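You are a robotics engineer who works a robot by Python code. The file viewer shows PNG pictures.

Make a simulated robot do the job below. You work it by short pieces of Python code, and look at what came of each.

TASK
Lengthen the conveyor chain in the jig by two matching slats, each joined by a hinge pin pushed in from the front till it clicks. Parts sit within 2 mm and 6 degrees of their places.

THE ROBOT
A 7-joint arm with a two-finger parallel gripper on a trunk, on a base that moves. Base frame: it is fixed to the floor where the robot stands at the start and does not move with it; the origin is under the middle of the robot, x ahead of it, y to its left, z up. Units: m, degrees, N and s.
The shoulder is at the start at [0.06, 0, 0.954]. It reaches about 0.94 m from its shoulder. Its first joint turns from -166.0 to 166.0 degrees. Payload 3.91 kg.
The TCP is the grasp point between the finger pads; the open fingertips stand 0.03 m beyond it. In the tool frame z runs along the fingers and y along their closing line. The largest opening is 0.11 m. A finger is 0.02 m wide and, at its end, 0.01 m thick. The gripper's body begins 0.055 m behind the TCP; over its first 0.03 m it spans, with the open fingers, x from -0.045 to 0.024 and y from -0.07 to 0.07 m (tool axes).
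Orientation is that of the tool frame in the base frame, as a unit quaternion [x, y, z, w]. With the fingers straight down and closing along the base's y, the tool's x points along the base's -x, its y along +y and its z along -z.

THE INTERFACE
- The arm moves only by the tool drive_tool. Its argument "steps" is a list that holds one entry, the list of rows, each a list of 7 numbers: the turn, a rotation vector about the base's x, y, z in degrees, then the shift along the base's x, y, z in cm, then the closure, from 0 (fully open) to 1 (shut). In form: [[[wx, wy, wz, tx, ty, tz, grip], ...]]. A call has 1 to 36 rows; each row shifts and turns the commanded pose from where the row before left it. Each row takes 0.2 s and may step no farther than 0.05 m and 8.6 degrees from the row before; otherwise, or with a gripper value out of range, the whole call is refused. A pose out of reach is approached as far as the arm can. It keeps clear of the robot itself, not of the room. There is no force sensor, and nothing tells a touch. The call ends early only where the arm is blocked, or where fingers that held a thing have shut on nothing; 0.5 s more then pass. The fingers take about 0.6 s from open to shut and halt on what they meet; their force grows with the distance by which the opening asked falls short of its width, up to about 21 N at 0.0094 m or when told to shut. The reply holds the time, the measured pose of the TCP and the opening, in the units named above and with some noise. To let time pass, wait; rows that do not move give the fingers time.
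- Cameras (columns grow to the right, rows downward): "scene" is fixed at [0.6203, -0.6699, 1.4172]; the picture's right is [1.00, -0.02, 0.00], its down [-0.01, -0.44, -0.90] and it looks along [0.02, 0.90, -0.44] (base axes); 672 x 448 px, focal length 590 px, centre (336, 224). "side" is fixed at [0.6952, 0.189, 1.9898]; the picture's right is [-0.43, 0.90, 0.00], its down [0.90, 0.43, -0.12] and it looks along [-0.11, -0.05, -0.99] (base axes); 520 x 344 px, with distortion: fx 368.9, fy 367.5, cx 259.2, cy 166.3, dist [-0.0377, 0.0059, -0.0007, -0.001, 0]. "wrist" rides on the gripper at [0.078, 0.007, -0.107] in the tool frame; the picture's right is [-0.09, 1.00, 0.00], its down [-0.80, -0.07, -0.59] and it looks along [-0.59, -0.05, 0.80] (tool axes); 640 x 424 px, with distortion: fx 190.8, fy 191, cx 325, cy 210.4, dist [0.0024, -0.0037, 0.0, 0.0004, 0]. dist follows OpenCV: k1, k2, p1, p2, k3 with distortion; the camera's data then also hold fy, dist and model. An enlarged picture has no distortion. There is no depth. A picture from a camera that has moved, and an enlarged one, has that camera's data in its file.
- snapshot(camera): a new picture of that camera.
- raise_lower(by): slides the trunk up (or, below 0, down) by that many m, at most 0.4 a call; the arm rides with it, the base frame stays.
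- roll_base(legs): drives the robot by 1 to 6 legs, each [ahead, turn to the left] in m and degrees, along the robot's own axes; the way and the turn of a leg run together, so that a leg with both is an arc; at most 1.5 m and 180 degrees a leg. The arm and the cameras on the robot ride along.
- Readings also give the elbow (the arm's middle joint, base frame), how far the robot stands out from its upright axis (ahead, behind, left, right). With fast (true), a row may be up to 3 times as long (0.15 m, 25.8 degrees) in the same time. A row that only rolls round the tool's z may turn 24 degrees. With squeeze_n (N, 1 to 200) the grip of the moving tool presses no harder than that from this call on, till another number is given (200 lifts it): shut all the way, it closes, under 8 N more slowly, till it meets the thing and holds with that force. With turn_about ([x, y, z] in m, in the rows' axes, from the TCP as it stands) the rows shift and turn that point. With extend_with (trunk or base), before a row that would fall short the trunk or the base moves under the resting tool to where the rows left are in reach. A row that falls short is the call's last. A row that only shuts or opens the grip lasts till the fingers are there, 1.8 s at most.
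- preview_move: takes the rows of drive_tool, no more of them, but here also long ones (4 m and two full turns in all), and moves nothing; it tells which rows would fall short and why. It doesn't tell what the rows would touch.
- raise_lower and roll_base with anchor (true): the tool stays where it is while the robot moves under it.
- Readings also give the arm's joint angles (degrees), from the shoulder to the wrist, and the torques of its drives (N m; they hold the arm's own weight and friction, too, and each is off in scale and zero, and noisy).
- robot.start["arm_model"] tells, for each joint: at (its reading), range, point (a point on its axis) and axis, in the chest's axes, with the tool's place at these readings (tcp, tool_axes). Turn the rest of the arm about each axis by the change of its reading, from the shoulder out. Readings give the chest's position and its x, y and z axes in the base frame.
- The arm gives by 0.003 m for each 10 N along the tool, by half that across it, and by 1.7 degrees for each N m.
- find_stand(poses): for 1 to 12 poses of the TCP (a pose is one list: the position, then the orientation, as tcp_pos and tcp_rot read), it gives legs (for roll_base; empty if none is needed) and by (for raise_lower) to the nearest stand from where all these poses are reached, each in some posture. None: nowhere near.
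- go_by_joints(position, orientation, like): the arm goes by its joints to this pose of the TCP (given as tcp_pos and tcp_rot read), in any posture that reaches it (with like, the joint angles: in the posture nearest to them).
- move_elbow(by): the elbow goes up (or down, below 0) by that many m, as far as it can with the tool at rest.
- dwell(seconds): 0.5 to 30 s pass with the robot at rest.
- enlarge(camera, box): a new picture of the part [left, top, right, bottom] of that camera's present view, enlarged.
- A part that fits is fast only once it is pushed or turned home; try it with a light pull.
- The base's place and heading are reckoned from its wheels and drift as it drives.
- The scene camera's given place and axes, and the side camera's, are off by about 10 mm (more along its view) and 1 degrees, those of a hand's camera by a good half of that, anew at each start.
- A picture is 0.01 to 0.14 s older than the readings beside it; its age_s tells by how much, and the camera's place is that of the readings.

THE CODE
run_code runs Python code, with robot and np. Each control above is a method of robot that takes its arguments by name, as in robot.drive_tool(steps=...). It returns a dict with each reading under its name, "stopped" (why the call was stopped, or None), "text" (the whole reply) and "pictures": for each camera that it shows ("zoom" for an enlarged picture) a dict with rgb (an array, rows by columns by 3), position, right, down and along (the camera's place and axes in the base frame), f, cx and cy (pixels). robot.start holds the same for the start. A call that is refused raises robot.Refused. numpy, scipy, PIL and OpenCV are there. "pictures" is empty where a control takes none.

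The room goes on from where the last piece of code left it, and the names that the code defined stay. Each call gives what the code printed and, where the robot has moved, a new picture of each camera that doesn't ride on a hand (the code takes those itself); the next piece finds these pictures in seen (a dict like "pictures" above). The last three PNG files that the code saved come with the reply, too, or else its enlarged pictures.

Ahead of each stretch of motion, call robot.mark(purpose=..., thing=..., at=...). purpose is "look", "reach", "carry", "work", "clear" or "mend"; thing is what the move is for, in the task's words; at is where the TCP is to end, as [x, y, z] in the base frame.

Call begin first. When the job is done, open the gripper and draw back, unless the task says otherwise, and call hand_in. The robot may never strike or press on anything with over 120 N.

Request:
begin()

```text
The code runs in /workdir/runs/start0.
time: 0.0
tcp_pos: [0.305, -0.2778, 1.1057]
tcp_rot: [0.0, 1.0, 0.0, 0.0]
opening: 0.11
joint angles: [-24.0, -8.1, -65.6, 103.0, -7.5, 80.5, -40.2]
joint torques: [0.7, -0.78, 1.33, -7.67, 0.06, 0.02, 0.05]
elbow: [0.041, -0.0494, 1.3306]
trunk travel left (down, up): [-0.399, 0.211]
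robot x, y, heading: [-0.0045, 0.0023, -0.1]
stands out: [0.359, 0.25, 0.258, 0.347]
chest position: [0.001, 0.0005, 0.9536]
chest axes: [[1.0, 0.0, 0.0], [0.0, 1.0, 0.0], [0.0, 0.0, 1.0]]
at 0 s; pictures: scene, side
```

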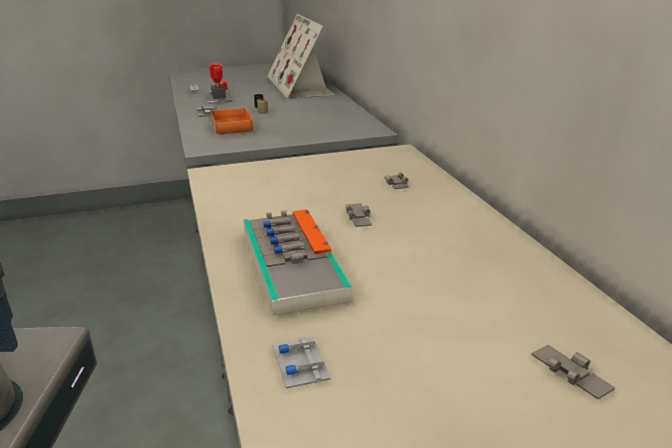

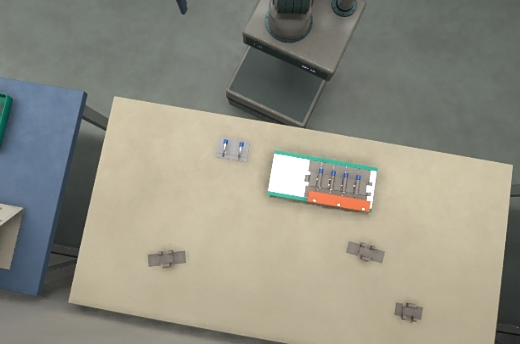

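```python
import numpy as np, cv2
from PIL import Image
print(robot.start.keys())
print(robot.start['arm_model'])
for k,v in robot.start['pictures'].items():
    print(k,{a:b for a,b in v.items() if a!='rgb'})
def save(img,name): Image.fromarray(np.asarray(img,dtype=np.uint8)).save(name)
Z={}
def zoom(cam,box,name):
    r=robot.enlarge(camera=cam,box=box)
    p=r['pictures']['zoom']; Z[name]=p
    save(p['rgb'],name+'.png')
    print(name,p['rgb'].shape,{a:b for a,b in p.items() if a!='rgb'})
    return p
zoom('scene',[230,195,370,325],'s_jig')
zoom('side',[260,140,390,225],'t_jig')
zoom('scene',[260,325,350,400],'s_pins')
```

```text
dict_keys(['stopped', 'text', 'time', 'tcp_pos', 'tcp_rot', 'opening', 'joint angles', 'joint torques', 'elbow', 'trunk travel left (down, up)', 'robot x, y, heading', 'stands out', 'chest position', 'chest axes', 'pictures', 'arm_model'])
{'at': [-24.02, -8.09, -65.62, 102.95, -7.47, 80.49, -40.16], 'range': [[-164.0, 164.0], [-84.0, 118.0], [-147.0, 147.0], [2.0, 147.0], [-164.0, 164.0], [-115.0, 115.0], [-172.0, 172.0]], 'point': [[0.06, 0.0, -0.1599], [0.06, 0.0, 0.0001], [0.0453, -0.0065, 0.1129], [0.0393, -0.0469, 0.3785], [0.1253, -0.1259, 0.3969], [0.3047, -0.2773, 0.3576], [0.3047, -0.2772, 0.2876]], 'axis': [[0.0, 0.0, -1.0], [-0.407, 0.9134, 0.0], [-0.1286, -0.0573, 0.99], [0.6557, 0.744, 0.1282], [0.7538, -0.6359, -0.1653], [0.6448, 0.7644, 0.0001], [0.0, 0.0001, -1.0]], 'slides': [False, False, False, False, False, False, False], 'tcp': [0.3047, -0.2772, 0.1526], 'tool_axes': [[-1.0, -0.0002, 0.0], [-0.0002, 1.0, 0.0001], [0.0, 0.0001, -1.0]]}
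scene {'position': array([ 0.6203, -0.6699,  1.4172]), 'right': array([ 0.9998, -0.0199,  0.    ]), 'down': array([-0.0087, -0.4388, -0.8985]), 'along': array([ 0.0179,  0.8984, -0.4389]), 'f': 589.5, 'cx': 336.0, 'cy': 224.0, 'age_s': 0.084}
wrist {'position': array([ 0.228 , -0.2704,  1.211 ]), 'right': array([ 0.0859,  0.9963, -0.0013]), 'down': array([ 0.8015, -0.0684,  0.594 ]), 'along': array([ 0.5918, -0.0521, -0.8044]), 'f': 190.8, 'cx': 325.0, 'cy': 210.4, 'fy': 191.0, 'dist': array([ 0.0024, -0.0037,  0.    ,  0.0004,  0.    ]), 'model': 'radial', 'age_s': 0.045}
side {'position': array([0.6952, 0.189 , 1.9898]), 'right': array([-0.4299,  0.9029,  0.    ]), 'down': array([ 0.8965,  0.4269, -0.1185]), 'along': array([-0.107, -0.051, -0.993]), 'f': 368.9, 'cx': 259.2, 'cy': 166.3, 'fy': 367.5, 'dist': array([-0.0377,  0.0059, -0.0007, -0.001 ,  0.    ]), 'model': 'radial', 'age_s': 0.094}
s_jig (448, 672, 3) {'position': array([ 0.6203, -0.6699,  1.4172]), 'right': array([ 0.9998, -0.0199,  0.    ]), 'down': array([-0.0087, -0.4388, -0.8985]), 'along': array([ 0.0179,  0.8984, -0.4389]), 'f': 2031.5, 'cx': 460.1, 'cy': 99.9, 'age_s': 0.084}
t_jig (347, 520, 3) {'position': array([0.6952, 0.189 , 1.9898]), 'right': array([-0.4299,  0.9029,  0.    ]), 'down': array([ 0.8965,  0.4269, -0.1185]), 'along': array([-0.107, -0.051, -0.993]), 'f': 1464.8, 'cx': -3.1, 'cy': 108.0, 'age_s': 0.094}
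s_pins (448, 672, 3) {'position': array([ 0.6203, -0.6699,  1.4172]), 'right': array([ 0.9998, -0.0199,  0.    ]), 'down': array([-0.0087, -0.4388, -0.8985]), 'along': array([ 0.0179,  0.8984, -0.4389]), 'f': 3521.2, 'cx': 521.2, 'cy': -603.3, 'age_s': 0.084}
at 0 s; pictures: s_jig.png, t_jig.png, s_pins.png
```

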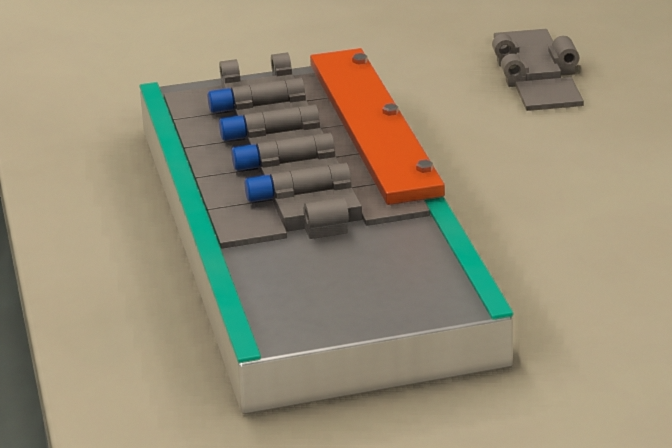

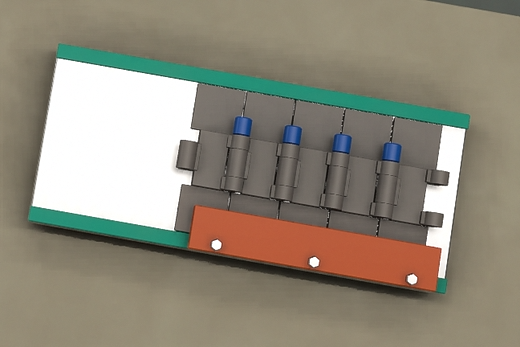

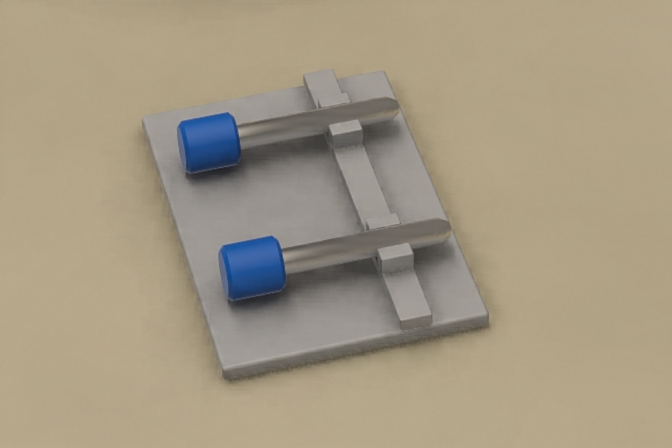

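```python
zoom('side',[135,235,200,280],'t_A')
zoom('side',[332,230,397,275],'t_B')
zoom('side',[376,290,441,335],'t_C')
```

```text
t_A (347, 520, 3) {'position': array([0.6952, 0.189 , 1.9898]), 'right': array([-0.4299,  0.9029,  0.    ]), 'down': array([ 0.8965,  0.4269, -0.1185]), 'along': array([-0.107, -0.051, -0.993]), 'f': 2781.1, 'cx': 954.8, 'cy': -521.1, 'age_s': 0.094}
t_B (347, 520, 3) {'position': array([0.6952, 0.189 , 1.9898]), 'right': array([-0.4299,  0.9029,  0.    ]), 'down': array([ 0.8965,  0.4269, -0.1185]), 'along': array([-0.107, -0.051, -0.993]), 'f': 2776.0, 'cx': -538.7, 'cy': -482.9, 'age_s': 0.094}
t_C (347, 520, 3) {'position': array([0.6952, 0.189 , 1.9898]), 'right': array([-0.4299,  0.9029,  0.    ]), 'down': array([ 0.8965,  0.4269, -0.1185]), 'along': array([-0.107, -0.051, -0.993]), 'f': 2705.8, 'cx': -852.1, 'cy': -919.3, 'age_s': 0.094}
at 0 s; pictures: t_A.png, t_B.png, t_C.png
```

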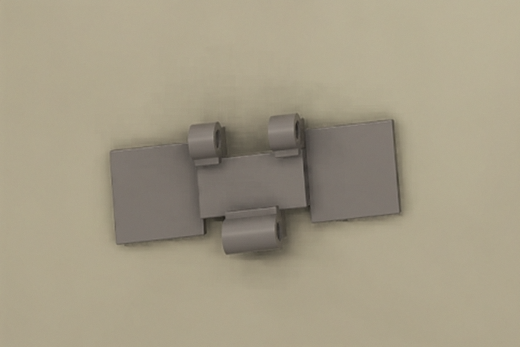

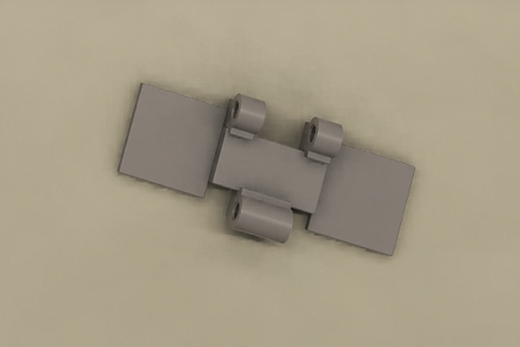

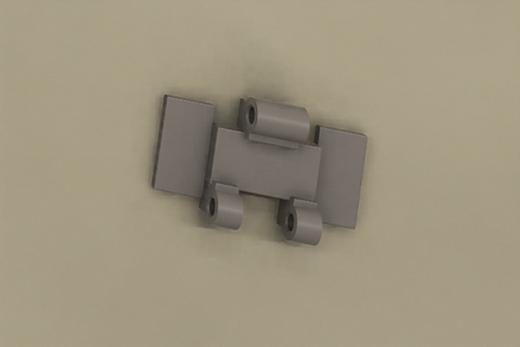

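```python
zoom('scene',[520,335,630,410],'s_A')
zoom('scene',[325,190,395,240],'s_B')
zoom('scene',[365,160,430,205],'s_C')
```

```text
s_A (448, 672, 3) {'position': array([ 0.6203, -0.6699,  1.4172]), 'right': array([ 0.9998, -0.0199,  0.    ]), 'down': array([-0.0087, -0.4388, -0.8985]), 'along': array([ 0.0179,  0.8984, -0.4389]), 'f': 3521.2, 'cx': -1091.6, 'cy': -663.0, 'age_s': 0.084}
s_B (448, 672, 3) {'position': array([ 0.6203, -0.6699,  1.4172]), 'right': array([ 0.9998, -0.0199,  0.    ]), 'down': array([-0.0087, -0.4388, -0.8985]), 'along': array([ 0.0179,  0.8984, -0.4389]), 'f': 5281.8, 'cx': 121.0, 'cy': 304.6, 'age_s': 0.084}
s_C (448, 672, 3) {'position': array([ 0.6203, -0.6699,  1.4172]), 'right': array([ 0.9998, -0.0199,  0.    ]), 'down': array([-0.0087, -0.4388, -0.8985]), 'along': array([ 0.0179,  0.8984, -0.4389]), 'f': 5868.7, 'cx': -276.3, 'cy': 637.2, 'age_s': 0.084}
at 0 s; pictures: s_A.png, s_B.png, s_C.png
```

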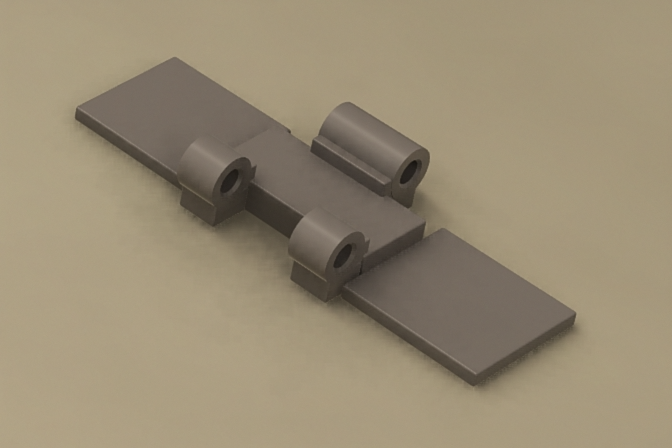

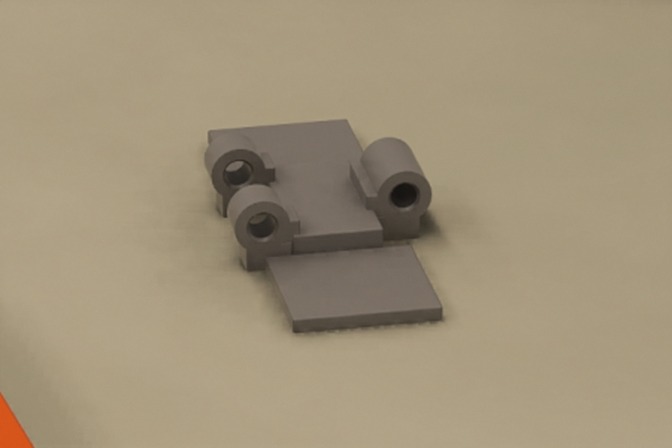

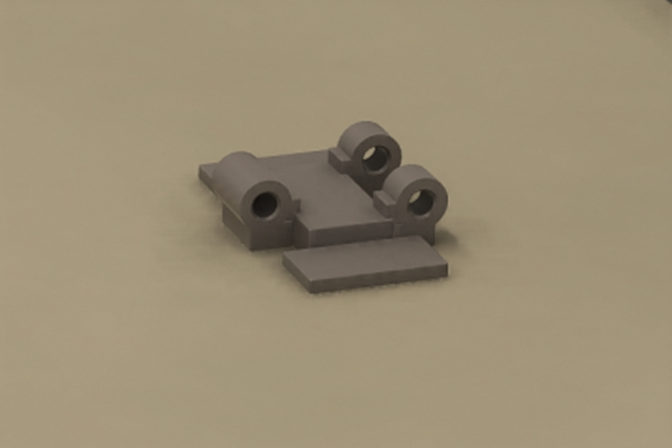

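```python
zoom('scene',[255,230,339,286],'s_end')
zoom('side',[285,155,369,211],'t_end')
r=robot.snapshot(camera='wrist'); W0=r['pictures']['wrist']; save(W0['rgb'],'w0.png')
print(r['text'])
```

```text
s_end (448, 672, 3) {'position': array([ 0.6203, -0.6699,  1.4172]), 'right': array([ 0.9998, -0.0199,  0.    ]), 'down': array([-0.0087, -0.4388, -0.8985]), 'along': array([ 0.0179,  0.8984, -0.4389]), 'f': 4715.9, 'cx': 648.0, 'cy': -48.0, 'age_s': 0.084}
t_end (347, 520, 3) {'position': array([0.6952, 0.189 , 1.9898]), 'right': array([-0.4299,  0.9029,  0.    ]), 'down': array([ 0.8965,  0.4269, -0.1185]), 'along': array([-0.107, -0.051, -0.993]), 'f': 2264.4, 'cx': -157.9, 'cy': 69.6, 'age_s': 0.094}
taken
at 0 s; pictures: s_end.png, t_end.png, w0.png
```

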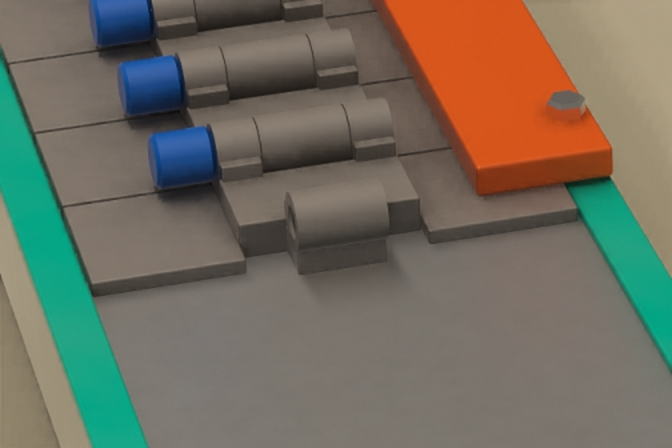

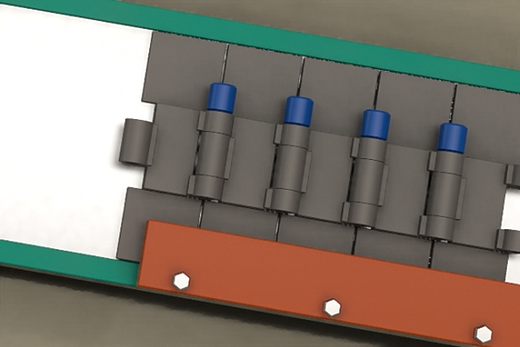

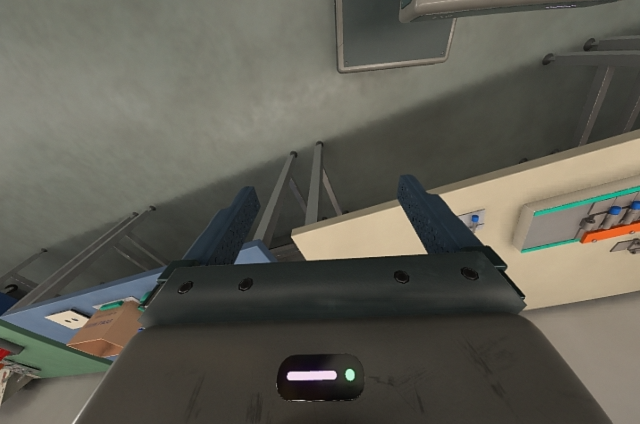

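```python
from scipy.spatial.transform import Rotation as Rot
from scipy.optimize import least_squares
def camR(p):
    M=np.array([p['right'],p['down'],p['along']]).T
    u,s,vt=np.linalg.svd(M); return u@vt
def ray(p,uv):
    fy=p.get('fy',p['f'])
    if 'dist' in p:
        K=np.array([[p['f'],0,p['cx']],[0,fy,p['cy']],[0,0,1.]])
        x,y=cv2.undistortPoints(np.array([[uv]],float),K,np.array(p['dist'],float))[0,0]
    else: x=(uv[0]-p['cx'])/p['f']; y=(uv[1]-p['cy'])/fy
    d=camR(p)@np.array([x,y,1.]); return np.array(p['position'],float),d/np.linalg.norm(d)
def proj(p,X):
    X=np.atleast_2d(X); c=(X-np.array(p['position']))@camR(p)
    x=c[:,0]/c[:,2]; y=c[:,1]/c[:,2]
    if 'dist' in p:
        k1,k2,p1,p2,k3=p['dist']; r2=x*x+y*y; g=1+k1*r2+k2*r2**2+k3*r2**3
        x,y=x*g+2*p1*x*y+p2*(r2+2*x*x), y*g+p1*(r2+2*y*y)+2*p2*x*y
    return np.stack([p['cx']+p['f']*x,p['cy']+p.get('fy',p['f'])*y],1)
def tri(*obs):
    A=np.zeros((3,3));b=np.zeros(3);R=[]
    for p,uv in obs:
        if isinstance(p,str): p=Z[p]
        o,d=ray(p,uv); M=np.eye(3)-np.outer(d,d); A+=M;b+=M@o;R.append((o,M))
    X=np.linalg.solve(A,b)
    return X,[round(1000*float(np.linalg.norm(M@(X-o))),1) for o,M in R]
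def onz(p,uv,z):
    if isinstance(p,str): p=Z[p]
    o,d=ray(p,uv); return o+d*(z-o[2])/d[2]
np.set_printoptions(precision=4,suppress=True,linewidth=150)
pairs={
'bolt1':(('s_jig',(425,164)),('t_jig',(216.5,244.5))),
'bolt2':(('s_jig',(390.5,107.5)),('t_jig',(314,262))),
'bolt3':(('s_jig',(360,57.5)),('t_jig',(412,279.5))),
'green_near_out':(('s_jig',(238,361)),('t_jig',(59,44))),
'green_far_out':(('s_jig',(140,85)),('t_jig',(470,114))),
'green2_near_out':(('s_jig',(513,314)),('t_jig',(28,221))),
'A1':(('s_A',(475,375)),('t_A',(110,151))),
'A2':(('s_A',(577,314)),('t_A',(116,244))),
'A3':(('s_A',(176,57)),('t_A',(400,213))),
'A4':(('s_A',(75,109)),('t_A',(392,119))),
'B1':(('s_B',(293,321)),('t_B',(142,83))),
'B2':(('s_B',(442,309)),('t_B',(120,172))),
'B3':(('s_B',(347,120)),('t_B',(393,255))),
'B4':(('s_B',(208,131)),('t_B',(415,166))),
'C1':(('s_C',(312,281)),('t_C',(166,95))),
'C2':(('s_C',(447,265)),('t_C',(154,188))),
}
P={}
for k,v in pairs.items():
    P[k],e=tri(*v); print(k,P[k],e)
for a,b in [('A1','A2'),('A2','A3'),('A3','A4'),('A4','A1'),('B1','B2'),('B2','B3'),('B3','B4'),('B4','B1'),('green_near_out','green2_near_out'),('green_near_out','green_far_out'),('bolt1','bolt3')]:
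    d=P[b]-P[a]; print(a,b,np.linalg.norm(d),np.degrees(np.arctan2(d[1],d[0])))
```

```text
bolt1 [0.61   0.3239 0.8937] [10.7, 10.7]
bolt2 [0.5904 0.3948 0.8939] [10.5, 10.5]
bolt3 [0.5709 0.4659 0.8934] [10.5, 10.5]
green_near_out [0.5202 0.1538 0.8779] [9.9, 9.9]
green_far_out [0.4356 0.4597 0.8796] [10.7, 10.7]
green2_near_out [0.6534 0.1894 0.8798] [10.3, 10.3]
A1 [ 0.9745 -0.0622  0.8545] [12.5, 12.5]
A2 [ 1.0057 -0.0435  0.855 ] [12.8, 12.8]
A3 [0.9465 0.0541 0.8545] [12.7, 12.7]
A4 [0.9148 0.0348 0.8538] [12.3, 12.3]
B1 [0.6734 0.4755 0.8538] [11.3, 11.3]
B2 [0.7096 0.4816 0.8535] [11.7, 11.7]
B3 [0.6927 0.5929 0.8545] [11.9, 11.9]
B4 [0.6565 0.5873 0.8543] [11.5, 11.5]
C1 [0.781  0.6778 0.8565] [12.4, 12.4]
C2 [0.8162 0.6876 0.8562] [12.2, 12.2]
A1 A2 0.03647928667031806 30.940414521492126
A2 A3 0.11413950229078483 121.27239455336935
A3 A4 0.0370679708966959 -148.65960659504412
A4 A1 0.11388669708327512 -58.43256847296159
B1 B2 0.03670381761435265 9.574612349646465
B2 B3 0.11256987088784014 98.62280364083206
B3 B4 0.03660845883829584 -171.27655001375138
B4 B1 0.11311233643461396 -81.4226042118112
green_near_out green2_near_out 0.13791825139367617 14.987200594666382
green_near_out green_far_out 0.31744674871592915 105.46710801728028
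bolt1 bolt3 0.1473195161985789 105.39240239498825
at 0 s; pictures: none, as the robot has not moved
```

```python
S0=robot.start['pictures']['side']; C0=robot.start['pictures']['scene']
for uv in [(114,97),(512,165),(69,302)]:
    print(uv,onz(S0,uv,0.85))
print('pins',onz(S0,(226,142),0.865),onz(S0,(242,145),0.865))
print('end knuckle',onz('t_end',(136,141),0.89))
def Rdown(h):
    # fingers down, tool x heading h (deg)
    h=np.radians(h); x=np.array([np.cos(h),np.sin(h),0]); z=np.array([0,0,-1.]); y=np.cross(z,x)
    return Rot.from_matrix(np.array([x,y,z]).T)
poses=[[0.96,-0.005,0.885,*Rdown(211).as_quat()],[0.96,-0.005,0.96,*Rdown(211).as_quat()],[0.683,0.535,0.885,*Rdown(189).as_quat()],[0.56,0.27,0.91,*Rdown(105.4).as_quat()],[0.52,0.05,0.89,*Rdown(195.4).as_quat()],[0.47,0.27,0.91,*Rdown(195.4).as_quat()]]
print(robot.find_stand(poses=[list(map(float,p)) for p in poses])['text'])
for p in poses: print(p[:3],robot.find_stand(poses=[list(map(float,p))])['text'])
zoom('side',[190,0,400,140],'t_robot')
zoom('wrist',[280,0,640,240],'w_under')
zoom('scene',[0,250,297,448],'s_robot')
```

```text
(114, 97) [ 0.5698 -0.3856  0.85  ]
(512, 165) [0.2241 0.8532 0.85  ]
(69, 302) [ 1.1937 -0.2096  0.85  ]
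pins [0.5495 0.0058 0.865 ] [0.5367 0.0546 0.865 ]
end knuckle [0.5468 0.2769 0.89  ]
legs: [[0.45, 0.0], [0.0, 15.0]]
by: -0.2
[0.96, -0.005, 0.885] legs: [[0.375, 0.0]]
by: 0.0
[0.96, -0.005, 0.96] legs: [[0.375, 0.0]]
by: 0.0
[0.683, 0.535, 0.885] legs: [[0.0, 33.7], [0.2704, 0.0], [0.0, -33.7]]
by: 0.0
[0.56, 0.27, 0.91] legs: []
by: 0.0
[0.52, 0.05, 0.89] legs: []
by: 0.0
[0.47, 0.27, 0.91] legs: []
by: 0.0
t_robot (347, 520, 3) {'position': array([0.6952, 0.189 , 1.9898]), 'right': array([-0.4299,  0.9029,  0.    ]), 'down': array([ 0.8965,  0.4269, -0.1185]), 'along': array([-0.107, -0.051, -0.993]), 'f': 897.1, 'cx': 170.9, 'cy': 410.8, 'age_s': 0.094}
w_under (422, 640, 3) {'position': array([ 0.228 , -0.2704,  1.211 ]), 'right': array([ 0.0859,  0.9963, -0.0013]), 'down': array([ 0.8015, -0.0684,  0.594 ]), 'along': array([ 0.5918, -0.0521, -0.8044]), 'f': 317.1, 'cx': 78.9, 'cy': 372.1, 'age_s': 0.045}
s_robot (448, 672, 3) {'position': array([ 0.6203, -0.6699,  1.4172]), 'right': array([ 0.9998, -0.0199,  0.    ]), 'down': array([-0.0087, -0.4388, -0.8985]), 'along': array([ 0.0179,  0.8984, -0.4389]), 'f': 1333.8, 'cx': 760.2, 'cy': -58.8, 'age_s': 0.084}
at 0 s; pictures: scene, side, t_robot.png, w_under.png, s_robot.png
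```

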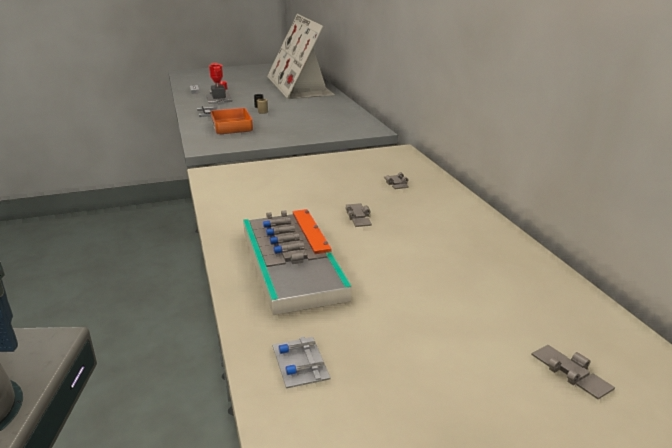

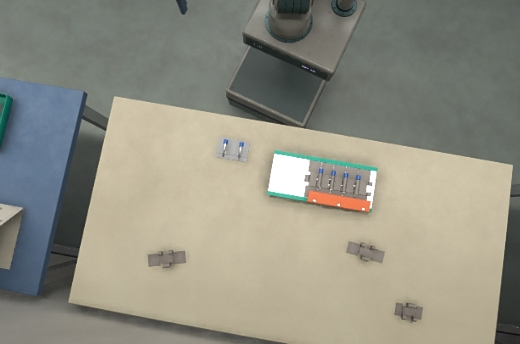

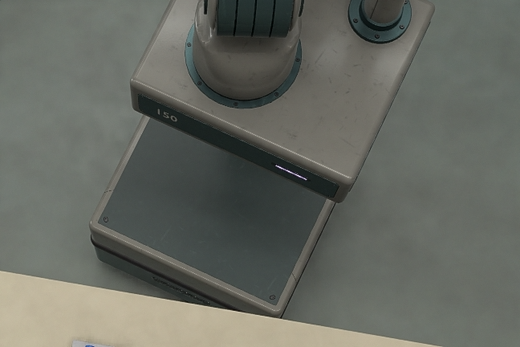

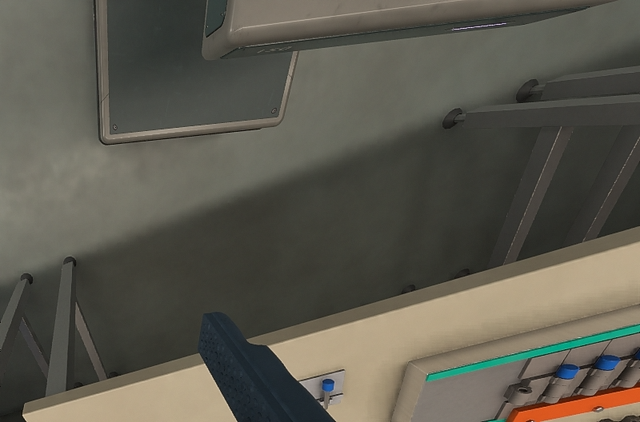

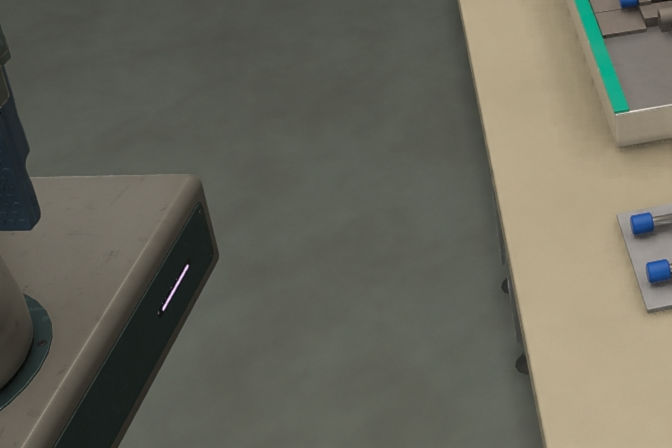

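```python
print(tri(('t_robot',(352,183)),('s_robot',(199,180))))
print(tri(('t_robot',(342,202)),('s_robot',(218,258))))
print(tri(('t_robot',(131,82)),('w_under',(224,44))))
print('deck',tri(('t_robot',(90,228)),('w_under',(101,142))),tri(('t_robot',(280,317)),('w_under',(279,124))))
for uv in [(130,80),(353,183),(435,5),(228,108)]: print(uv,onz('t_robot',uv,0.794))
am=robot.start['arm_model']
AT=np.array(am['at']);PT=np.array(am['point']);AX=np.array(am['axis']);AX/=np.linalg.norm(AX,axis=1)[:,None];RG=np.array(am['range'])
def fk(q,allp=False):
    R=np.eye(3);t=np.zeros(3);pts=[]
    for i in range(7):
        pts.append(R@PT[i]+t)
        Ri=Rot.from_rotvec(AX[i]*np.radians(q[i]-AT[i])).as_matrix()
        ti=PT[i]-Ri@PT[i]
        t=R@ti+t; R=R@Ri
    p=R@np.array(am['tcp'])+t; Rt=R@np.array(am['tool_axes']).T
    return (p,Rt,np.array(pts)) if allp else (p,Rt)
print(fk(np.zeros(7),True))
for e in [2,10,15,20,30,40,60,147]:
    q=np.zeros(7);q[3]=e; p,R,pts=fk(q,True); print(e,np.linalg.norm(pts[5]-pts[1]))
```

```text
(array([0.1755, 0.2195, 0.7761]), [10.7, 10.7])
(array([0.1753, 0.2199, 0.6968]), [11.9, 11.9])
(array([ 0.1669, -0.1264,  0.7822]), [1.4, 1.4])
deck (array([ 0.2387, -0.2144,  0.2182]), [3.2, 3.2]) (array([0.2424, 0.2143, 0.2342]), [0.2, 0.2])
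(130, 80) [ 0.1687 -0.1254  0.794 ]
(353, 183) [0.1712 0.2187 0.794 ]
(435, 5) [-0.1184  0.2167  0.794 ]
(228, 108) [0.1469 0.0163 0.794 ]
(array([0.0601, 0.0001, 0.9351]), array([[ 1.,  0., -0.],
       [-0.,  1.,  0.],
       [ 0., -0.,  1.]]), array([[ 0.06  ,  0.    , -0.1599],
       [ 0.06  ,  0.    ,  0.0001],
       [ 0.06  ,  0.    ,  0.114 ],
       [ 0.0978,  0.0001,  0.3801],
       [ 0.0601,  0.0001,  0.4921],
       [ 0.06  ,  0.    ,  0.7301],
       [ 0.0601,  0.0001,  0.8001]]))
2 0.7312324062833745
10 0.7338403617350855
15 0.7336578819533307
20 0.7320811470055003
30 0.724759638826827
40 0.7119318440658972
60 0.6701914744698341
147 0.28130328989408765
at 0 s; pictures: none, as the robot has not moved
```

```python
zoom('wrist',[170,170,320,270],'f_L0')
zoom('wrist',[370,160,520,260],'f_R0')
zoom('scene',[0,250,168,362],'f_S0')
Rt0=Rot.from_quat(robot.start['tcp_rot']).as_matrix(); t0=np.array(robot.start['tcp_pos'])
print('cam in tool',Rt0.T@(W0['position']-t0)); print(Rt0.T@camR(W0))
for nm,s in [('f_L0',-1),('f_R0',1)]:
    for x in (-0.01,0.01):
        for y in (0.055,0.065):
            print(nm,x,y,proj(Z[nm],t0+Rt0@np.array([x,s*y,0.03])))
r=robot.snapshot(camera='wrist'); print({k:v for k,v in r.items() if k!='pictures'}); print({k:v for k,v in r['pictures']['wrist'].items() if k!='rgb'})
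print(tri(('w_under',(427,378)),('t_jig',(59,44))),tri(('w_under',(328,385)),(S0,(242,145))))
```

```text
f_L0 (422, 640, 3) {'position': array([ 0.228 , -0.2704,  1.211 ]), 'right': array([ 0.0859,  0.9963, -0.0013]), 'down': array([ 0.8015, -0.0684,  0.594 ]), 'along': array([ 0.5918, -0.0521, -0.8044]), 'f': 805.7, 'cx': 658.1, 'cy': 170.5, 'age_s': 0.045}
f_R0 (422, 640, 3) {'position': array([ 0.228 , -0.2704,  1.211 ]), 'right': array([ 0.0859,  0.9963, -0.0013]), 'down': array([ 0.8015, -0.0684,  0.594 ]), 'along': array([ 0.5918, -0.0521, -0.8044]), 'f': 805.7, 'cx': -186.9, 'cy': 212.8, 'age_s': 0.045}
f_S0 (448, 672, 3) {'position': array([ 0.6203, -0.6699,  1.4172]), 'right': array([ 0.9998, -0.0199,  0.    ]), 'down': array([-0.0087, -0.4388, -0.8985]), 'along': array([ 0.0179,  0.8984, -0.4389]), 'f': 2358.0, 'cx': 1344.0, 'cy': -104.0, 'age_s': 0.084}
cam in tool [ 0.077   0.0074 -0.1053]
[[-0.0859 -0.8015 -0.5918]
 [ 0.9963 -0.0684 -0.0521]
 [ 0.0013 -0.5941  0.8044]]
f_L0 -0.01 0.055 [[389.5626 139.0838]]
f_L0 -0.01 0.065 [[341.4965 142.5403]]
f_L0 0.01 0.055 [[359.4907  51.5152]]
f_L0 0.01 0.065 [[307.7912  55.5399]]
f_R0 -0.01 0.055 [[ 94.2257 141.8569]]
f_R0 -0.01 0.065 [[146.1802 138.1208]]
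f_R0 0.01 0.055 [[107.5295  47.6481]]
f_R0 0.01 0.065 [[163.7582  43.2707]]
{'stopped': None, 'text': 'taken', 'taken': ''}
{'position': array([ 0.228 , -0.2704,  1.211 ]), 'right': array([ 0.0859,  0.9963, -0.0013]), 'down': array([ 0.8015, -0.0684,  0.594 ]), 'along': array([ 0.5918, -0.0521, -0.8044]), 'f': 190.8, 'cx': 325.0, 'cy': 210.4, 'fy': 191.0, 'dist': array([ 0.0024, -0.0037,  0.    ,  0.0004,  0.    ]), 'model': 'radial', 'age_s': 0.045}
(array([0.5125, 0.1535, 0.8877]), [0.9, 0.9]) (array([0.5365, 0.0543, 0.8626]), [0.1, 0.1])
at 0 s; pictures: f_L0.png, f_R0.png, f_S0.png
```

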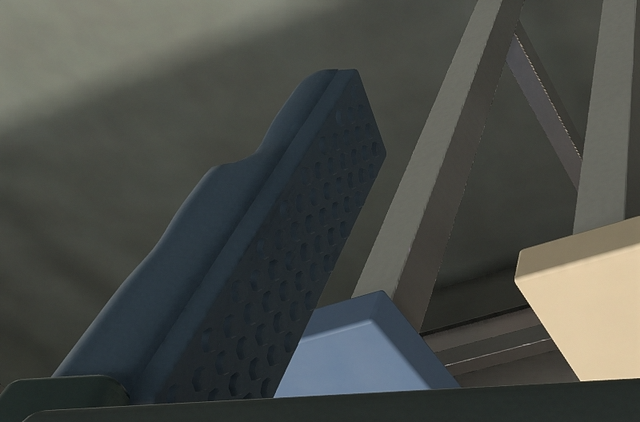

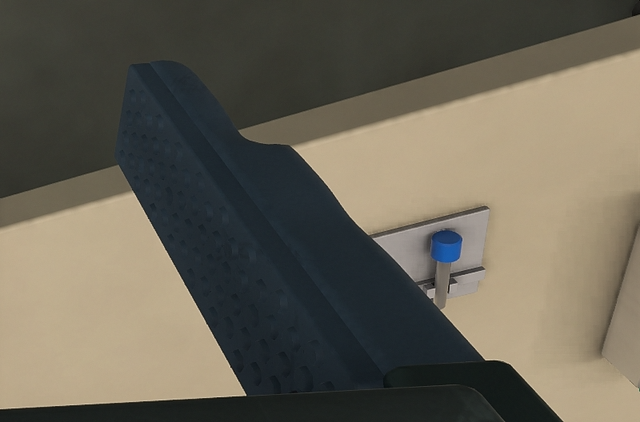

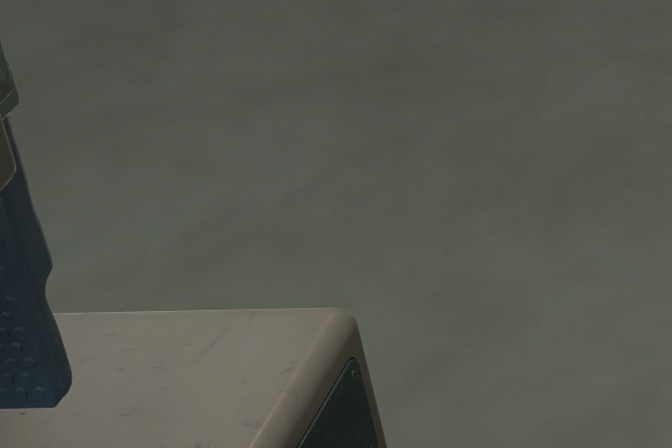

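```python
zoom('wrist',[215,175,285,221],'f_L1')
zoom('wrist',[375,163,445,209],'f_R1')
LOG=[]
def log(r):
    global last
    last=r; LOG.append({k:v for k,v in r.items() if k!='pictures'}); print(r['text']); return r
robot.mark(purpose='reach',thing='first matching slat',at=[0.96,-0.005,0.885])
r=log(robot.roll_base(legs=[[0.212,15.6]]))
print(r['pictures'].keys())
```

```text
f_L1 (422, 640, 3) {'position': array([ 0.228 , -0.2704,  1.211 ]), 'right': array([ 0.0859,  0.9963, -0.0013]), 'down': array([ 0.8015, -0.0684,  0.594 ]), 'along': array([ 0.5918, -0.0521, -0.8044]), 'f': 1742.3, 'cx': 1004.8, 'cy': 324.5, 'age_s': 0.045}
f_R1 (422, 640, 3) {'position': array([ 0.228 , -0.2704,  1.211 ]), 'right': array([ 0.0859,  0.9963, -0.0013]), 'down': array([ 0.8015, -0.0684,  0.594 ]), 'along': array([ 0.5918, -0.0521, -0.8044]), 'f': 1746.8, 'cx': -457.6, 'cy': 434.1, 'age_s': 0.045}
time: 2.0
tcp_pos: [0.5759, -0.1576, 1.1057]
tcp_rot: [-0.135, 0.991, 0.0, 0.0]
opening: 0.11
joint angles: [-24.0, -8.0, -65.7, 103.0, -7.4, 80.5, -40.2]
joint torques: [0.76, -0.57, 1.23, -7.4, 0.15, -0.09, 0.03]
elbow: [0.2602, -0.0037, 1.3325]
trunk travel left (down, up): [-0.399, 0.211]
robot x, y, heading: [0.2099, 0.0275, 15.4]
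stands out: [0.359, 0.25, 0.258, 0.347]
chest position: [0.2087, 0.0298, 0.9532]
chest axes: [[0.9637, 0.2669, 0.0002], [-0.2669, 0.9637, 0.0], [-0.0002, 0.0, 1.0]]
dict_keys([])
at 2 s; pictures: scene, side, f_L1.png, f_R1.png
```

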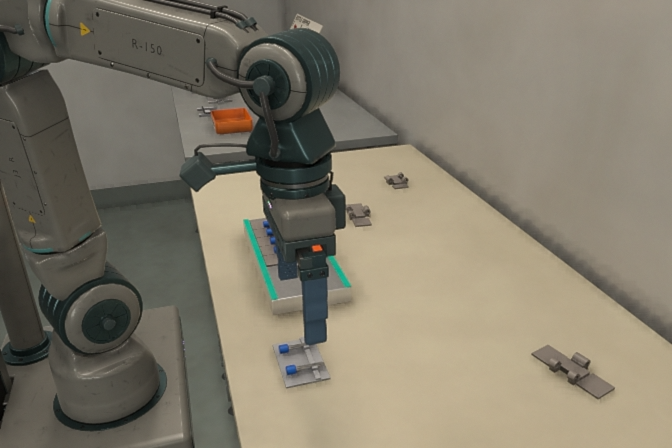

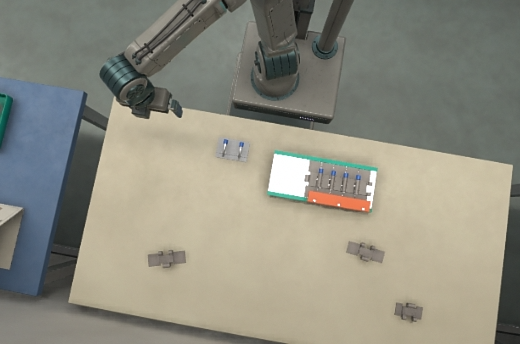

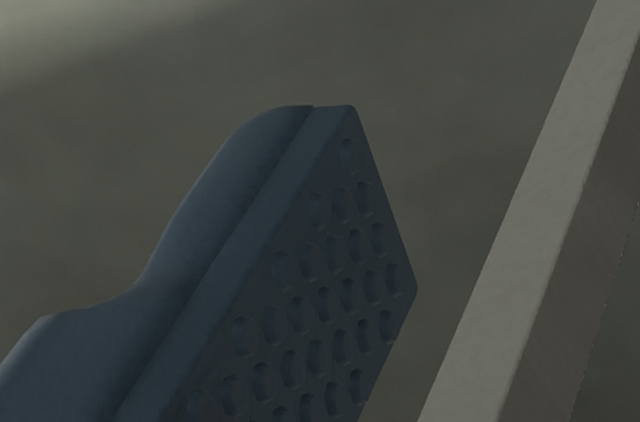

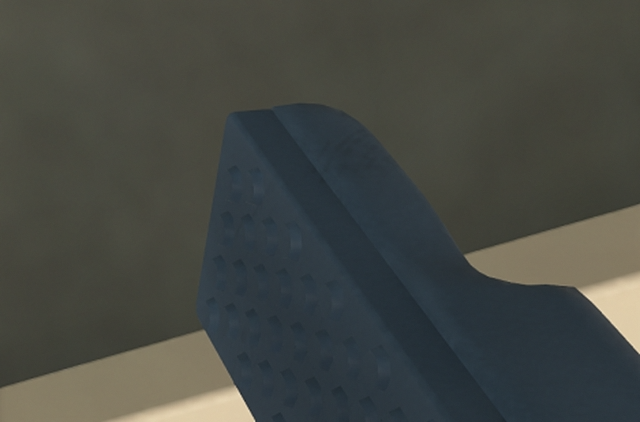

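```python
def zoom(cam,box,name,quiet=True):
    r=robot.enlarge(camera=cam,box=[int(round(b)) for b in box])
    p=r['pictures']['zoom']; p['cam']=cam; p['st']=len(LOG); Z[name]=p
    save(p['rgb'],name+'.png')
    if not quiet: print(name,p['rgb'].shape,{a:b for a,b in p.items() if a!='rgb'})
    return p
def snap(name,cam='wrist'):
    p=robot.snapshot(camera=cam)['pictures'][cam]; p['cam']=cam; p['st']=len(LOG); Z[name]=p; save(p['rgb'],name+'.png')
    if cam=='wrist':
        Rt=Rot.from_quat(last['tcp_rot']).as_matrix(); print('cam pos',p['position'],'in tool',Rt.T@(p['position']-np.array(last['tcp_pos'])))
    return p
for k in Z:
    Z[k]['st']=0; Z[k]['cam']='wrist' if abs(Z[k]['position'][2]-1.211)<.01 else ('scene' if Z[k]['position'][2]<1.5 else 'side')
snap('w1')
zoom('scene',[250,250,400,350],'f_S1')
zoom('side',[125,75,205,128],'f_T1')
print(last['tcp_rot'],last['tcp_pos'],last['joint angles'])
```

```text
cam pos [ 0.5003 -0.1716  1.2127] in tool [ 0.0766  0.0067 -0.107 ]
[-0.135, 0.991, 0.0, 0.0] [0.5759, -0.1576, 1.1057] [-24.0, -8.0, -65.7, 103.0, -7.4, 80.5, -40.2]
at 2 s; pictures: w1.png, f_S1.png, f_T1.png
```

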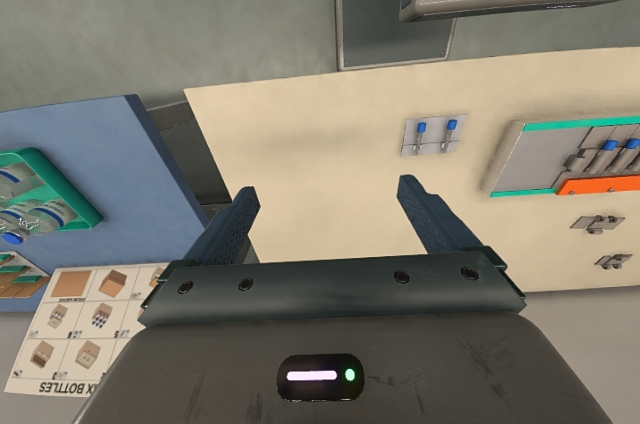

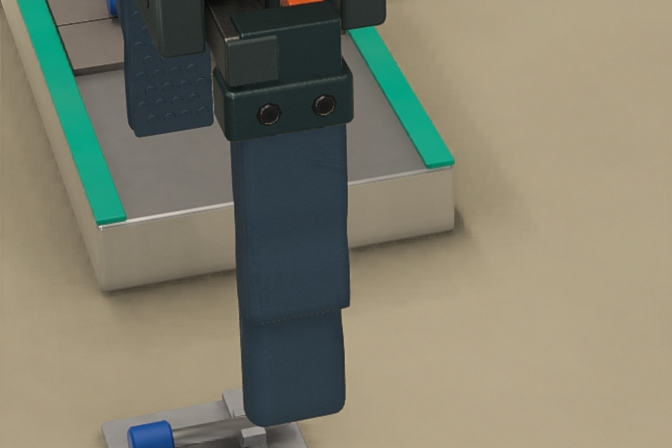

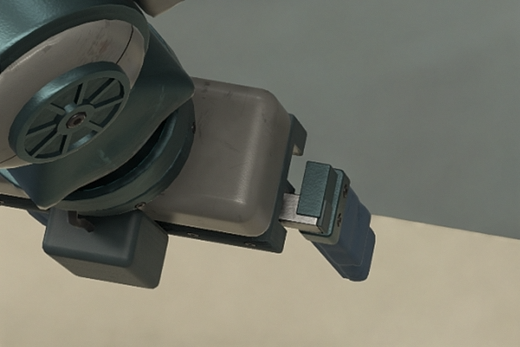

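```python
zoom('wrist',[385,100,491,170],'w1_pins')
zoom('wrist',[478,105,640,212],'w1_jig')
zoom('side',[200,128,266,172],'t_pins')
print(Rot.from_quat(last['tcp_rot']).as_matrix().T@camR(Z['w1']))
```

```text
[[-0.0885 -0.8017 -0.5912]
 [ 0.9961 -0.0712 -0.0525]
 [ 0.     -0.5935  0.8048]]
at 2 s; pictures: w1_pins.png, w1_jig.png, t_pins.png
```

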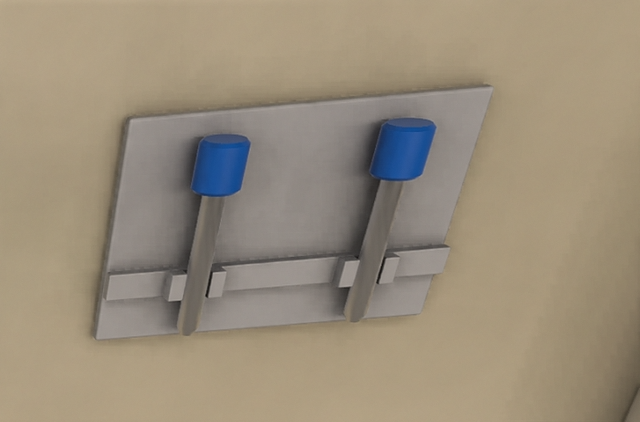

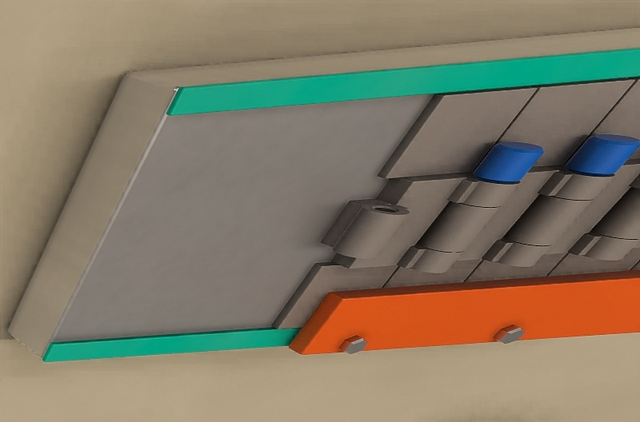

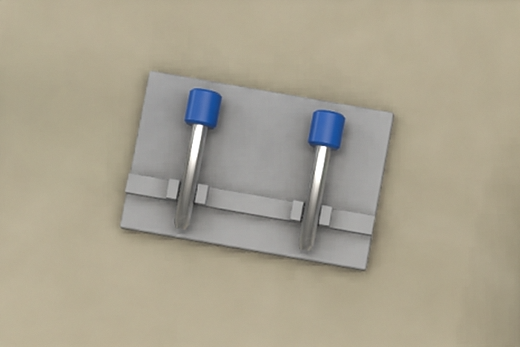

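```python
def orth(M):
    u,s,vt=np.linalg.svd(M); return u@vt
HE_t=np.array([0.0776,0.007,-0.1068]); HE_R=orth(np.array([[-0.0872,-0.8016,-0.5915],[0.9962,-0.0698,-0.0523],[0.0,-0.5938,0.8046]]))
def reading(st): return robot.start if st==0 else LOG[st-1]
def station(st):
    r=reading(st); t1=np.array(r['tcp_pos']); R1=Rot.from_quat(r['tcp_rot']).as_matrix()
    for p in Z.values():
        if p['cam']=='wrist' and p['st']==st:
            R2=camR(p)@HE_R.T; t2=p['position']-R2@HE_t
            return (t1+t2)/2,orth(R1+R2)
    return t1,R1
def rv(v): return Rot.from_rotvec(v).as_matrix()
def withpose(p,t,R):
    q=dict(p); q['position']=t; q['right']=R[:,0]; q['down']=R[:,1]; q['along']=R[:,2]; return q
Z['S0']=dict(S0,cam='side',st=0); Z['C0']=dict(C0,cam='scene',st=0)
OBS={k:list(v) for k,v in pairs.items()}
OBS['bolt1'].append(('w1_jig',(356.5,345.5))); OBS['bolt2'].append(('w1_jig',(512,335.5)))
OBS['green_near_out'].append(('w1_jig',(181,88))); OBS['green2_near_out'].append(('w1_jig',(45,362)))
OBS['h1']=[('w1_pins',(128,119)),('t_pins',(150,71)),('s_pins',(223,371))]
OBS['h2']=[('w1_pins',(494,86)),('t_pins',(393,113)),('s_pins',(142,118))]
OBS['h3']=[('w1_pins',(421,315)),('t_pins',(366,269)),('s_pins',(385,71))]
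OBS['h4']=[('w1_pins',(96,340)),('t_pins',(121,227)),('s_pins',(489,315))]
OBS['e1']=[('s_end',(92,284)),('t_end',(153,31)),('w1_jig',(443,95))]
OBS['e2']=[('s_end',(245,261)),('t_end',(141,101)),('w1_jig',(385,178))]
OBS['e3']=[('s_end',(431,233)),('t_end',(128,187)),('w1_jig',(321,265))]
OBS['e4']=[('s_end',(577,210)),('t_end',(117,260)),('w1_jig',(277,329))]
OBS['tc']=[('S0',(114,97)),('w1',(184,89))]
OBS['tc2']=[('S0',(512.5,165)),('C0',(188,168.5))]
# tool-fixed points: (image, uv, tool xyz, sigma px)
TOBS=[('f_L1',(354,104),(0.01,-0.055,0.03),4),('f_L1',(418,290),(-0.01,-0.055,0.03),4),('f_R1',(227,111),(0.01,0.055,0.03),4),('f_R1',(196,315),(-0.01,0.055,0.03),4),
      ('f_S1',(135,138),(0.01,0.055,0.03),3),('f_S1',(213,127),(-0.01,0.055,0.03),3),('f_T1',(346,279),(-0.01,0.055,0.03),4)]
def cams(x,sts):
    C={}
    for i,(nm,p) in enumerate([('scene',C0),('side',S0)]):
        C[nm]=(p['position']+x[6*i:6*i+3],rv(x[6*i+3:6*i+6])@camR(p))
    ht=HE_t+x[12:15]; hR=rv(x[15:18])@HE_R; C['he']=(ht,hR)
    for j,(s,(t,R)) in enumerate(sts.items()):
        d=x[18+6*j:24+6*j]; t=t+d[:3]; R=rv(d[3:])@R
        C['tool',s]=(t,R); C['wrist',s]=(t+R@ht,R@hR)
    return C
def cpic(C,nm):
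    p=Z[nm]; return withpose(p,*(C['wrist',p['st']] if p['cam']=='wrist' else C[p['cam']]))
def BA():
    S=sorted({Z[o[0]]['st'] for v in OBS.values() for o in v}|{Z[o[0]]['st'] for o in TOBS}); sts={s:station(s) for s in S}
    names=list(OBS); n0=18+6*len(S)
    x0=np.concatenate([np.zeros(n0)]+[tri(*OBS[k])[0] for k in names])
    sig=np.array(([.012]*3+[.017]*3)*2+[.005]*3+[.01]*3+([.0006]*3+[.0015]*3)*len(S))
    def res(x,show=False):
        C=cams(x,sts); out=[x[:n0]/sig]; cp={}
        for i,k in enumerate(names):
            for nm,uv in OBS[k]:
                if nm not in cp: cp[nm]=cpic(C,nm)
                e=proj(cp[nm],x[n0+3*i:n0+3*i+3])[0]-uv; out.append(e/1.5)
                if show and np.abs(e).max()>2.5: print(k,nm,e)
        for nm,uv,X,s in TOBS:
            t,R=C['tool',Z[nm]['st']]; e=proj(cpic(C,nm),t+R@np.array(X))[0]-uv; out.append(e/s)
            if show: print('T',nm,e)
        return np.concatenate(out)
    sol=least_squares(res,x0,x_scale=0.001,loss='soft_l1',f_scale=2); res(sol.x,True)
    print(sol.x[:n0].reshape(-1,6))
    return cams(sol.x,sts),{k:sol.x[n0+3*i:n0+3*i+3] for i,k in enumerate(names)}
C,P=BA()
for k,v in P.items(): print(k,v)
```

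```text
T f_L1 [-0.6038 -3.8356]
T f_L1 [2.8764 4.1027]
T f_R1 [ 0.7976 -2.6511]
T f_R1 [-2.1311  2.8338]
T f_S1 [-0.7872  1.1672]
T f_S1 [ 0.8622 -0.7951]
T f_T1 [-2.7978 -1.6267]
[[-0.0116  0.0088 -0.0009 -0.0021  0.0131  0.0031]
 [-0.0043 -0.0044  0.0034  0.0022 -0.0039 -0.0001]
 [-0.0009 -0.0014  0.0083  0.0011  0.0002 -0.0029]
 [ 0.     -0.      0.      0.     -0.      0.    ]
 [ 0.     -0.     -0.     -0.      0.      0.    ]]
bolt1 [0.599  0.323  0.8938]
bolt2 [0.5795 0.394  0.8937]
bolt3 [0.5597 0.4656 0.8929]
green_near_out [0.5103 0.1516 0.881 ]
green_far_out [0.4248 0.4584 0.8806]
green2_near_out [0.6423 0.1886 0.8813]
A1 [ 0.9632 -0.0606  0.8543]
A2 [ 0.9945 -0.0417  0.8543]
A3 [0.9353 0.0552 0.8539]
A4 [0.9035 0.0358 0.8537]
B1 [0.6619 0.476  0.8523]
B2 [0.6982 0.4824 0.8516]
B3 [0.6813 0.5947 0.8517]
B4 [0.645  0.5888 0.8519]
C1 [0.7698 0.6813 0.852 ]
C2 [0.8049 0.6915 0.8513]
h1 [ 0.5428 -0.0254  0.8532]
h2 [0.5163 0.0701 0.853 ]
h3 [0.5782 0.0875 0.8532]
h4 [ 0.6046 -0.0078  0.853 ]
e1 [0.4922 0.2605 0.8828]
e2 [0.526  0.2698 0.8828]
e3 [0.5678 0.2817 0.8823]
e4 [0.6016 0.2917 0.882 ]
tc [ 0.5684 -0.3945  0.8375]
tc2 [0.2225 0.8555 0.8485]
at 2 s; pictures: none, as the robot has not moved
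```

```python
from scipy.interpolate import CubicSpline, PchipInterpolator
cmd={'p':np.array([0.5762,-0.1574,1.1058]),'R':Rdown(195.5),'g':0.0}
def heading(R): 
    M=R.as_matrix() if hasattr(R,'as_matrix') else R
    return np.degrees(np.arctan2(M[1,0],M[0,0]))%360
def G(op): return float(np.clip(1-op/0.11,0,1))
def smooth(u): u=np.clip(u,0,1); return u*u*(3-2*u)
def plan(p,R=None,g=None,via=(),n=None,v=0.03,w=6.0,rspan=(0,1),gspan=(0,1)):
    R=cmd['R'] if R is None else R; g=cmd['g'] if g is None else g
    pts=np.array([cmd['p'],*via,p],float)
    for _ in range(4 if len(via) else 0):   # round the corners
        q=[pts[0]]
        for i,(a,b) in enumerate(zip(pts[:-1],pts[1:])):
            if i>0: q.append(.75*a+.25*b)
            if i<len(pts)-2: q.append(.25*a+.75*b)
        pts=np.array(q+[pts[-1]])
    s=np.r_[0,np.cumsum(np.linalg.norm(np.diff(pts,axis=0),axis=1))]; L=s[-1]
    rvv=(R*cmd['R'].inv()).as_rotvec(); ang=np.degrees(np.linalg.norm(rvv))
    if n is None: n=int(max(2,np.ceil(1.5*L/v),np.ceil(1.5*ang/w/(rspan[1]-rspan[0]))))
    rows=[];pp=cmd['p'];fp=0
    for i in range(1,n+1):
        u=smooth(i/n); q=np.array([np.interp(u*L,s,pts[:,k]) for k in range(3)]) if L>0 else pts[-1]
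        f=float(np.clip((u-rspan[0])/(rspan[1]-rspan[0]),0,1)); fg=float(np.clip((u-gspan[0])/(gspan[1]-gspan[0]),0,1))
        rows.append([*map(float,np.degrees(rvv)*(f-fp)),*map(float,100*(q-pp)),float(cmd['g']+(g-cmd['g'])*fg)]); pp=q;fp=f
    return rows,{'p':np.array(p,float),'R':R,'g':g}
def report(r):
    Rm=Rot.from_quat(r['tcp_rot'])
    print('cmd',cmd['p'],round(heading(cmd['R']),2),'| meas-cmd mm',1000*(np.array(r['tcp_pos'])-cmd['p']),'deg',np.degrees((Rm*cmd['R'].inv()).as_rotvec()),'stopped',r['stopped'])
CMDS={}
def go(p,R=None,g=None,opts={},**k):
    rows,new=plan(p,R,g,**k)
    r=log(robot.drive_tool(steps=[rows],**opts)); cmd.update(new); CMDS[len(LOG)]=dict(cmd); report(r); return r
cA=np.mean([P['A%d'%i] for i in range(1,5)],0); print(cA)
rows,_=plan([cA[0],cA[1],0.935],Rdown(211.6),G(0.066),v=0.045)
print(len(rows)); print(robot.preview_move(steps=[rows])['text'])
print(robot.preview_move(steps=[[[0,0,0,60,0,0,0]]])['text'])
```

```text
[ 0.9491 -0.0028  0.854 ]
15
every row is in reach
would fall short: row 1 (row 1: joint 6 at its end (1 is at the shoulder); short by 0.303 m and 0.0 degrees; no clear posture reaches the last pose from here; it does with the base 0.45 m ahead and 0.0 to the left; with extend_with the robot looks for a place from which the rows are in reach)
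at 2 s; pictures: scene, side
```

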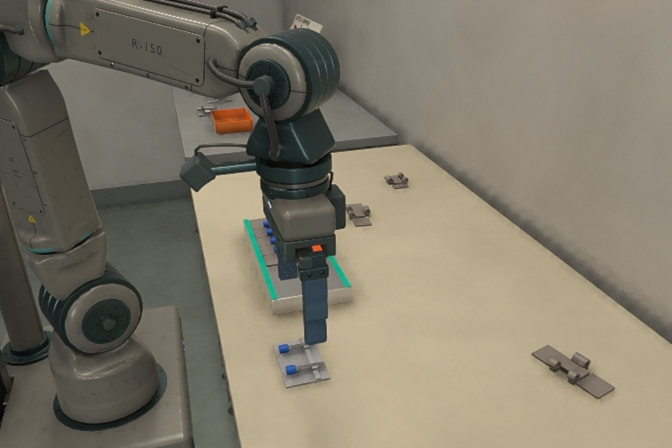

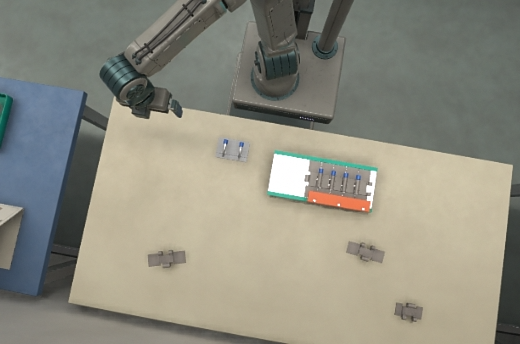

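```python
robot.mark(purpose='reach',thing='first matching slat',at=[0.949,-0.003,0.885])
go([cA[0],cA[1],0.93],Rdown(211.6),G(0.066),v=0.045)
snap('w2')
def zoom_at(X,name,cam='wrist',w=107):
    if cam=='wrist':
        t,R=station(len(LOG)); ht,hR=C['he']; p=withpose(W0,t+R@ht,R@hR); W,H=640,424
    else:
        p=withpose(C0 if cam=='scene' else S0,*C[cam]); H,W=p['rgb'].shape[:2]
    u,v=proj(p,X)[0]; h=w*H/W
    u=np.clip(u,w/2,W-w/2); v=np.clip(v,h/2,H-h/2)
    return zoom(cam,[u-w/2,v-h/2,u+w/2,v+h/2],name)
zoom_at(cA,'w2_A',w=150)
zoom_at(cA+[0,0,0.025],'s2_A','scene',w=140)
```

```text
time: 5.5
tcp_pos: [0.95, -0.0034, 0.9311]
tcp_rot: [-0.272, 0.962, 0.002, -0.001]
opening: 0.0648
joint angles: [5.1, 59.9, -44.5, 42.2, 37.6, 87.8, -49.3]
joint torques: [0.23, -26.16, -4.11, -5.85, 0.09, -0.08, 0.02]
elbow: [0.6075, 0.0811, 1.1209]
joints allow a turn about the tool's z of: [230.0, -130.0]
trunk travel left (down, up): [-0.399, 0.211]
robot x, y, heading: [0.21, 0.0275, 15.4]
stands out: [0.759, 0.25, 0.258, 0.289]
chest position: [0.2089, 0.0299, 0.9533]
chest axes: [[0.9635, 0.2678, 0.0], [-0.2678, 0.9635, 0.0], [0.0, 0.0, 1.0]]
cmd [ 0.9491 -0.0028  0.93  ] 211.6 | meas-cmd mm [ 0.8745 -0.5918  1.1   ] deg [ 0.1894  0.1727 -0.0241] stopped None
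cam pos [ 0.8799 -0.0369  1.0367] in tool [ 0.0774  0.0086 -0.1055]
at 6 s; pictures: scene, side, w2.png, w2_A.png, s2_A.png
```

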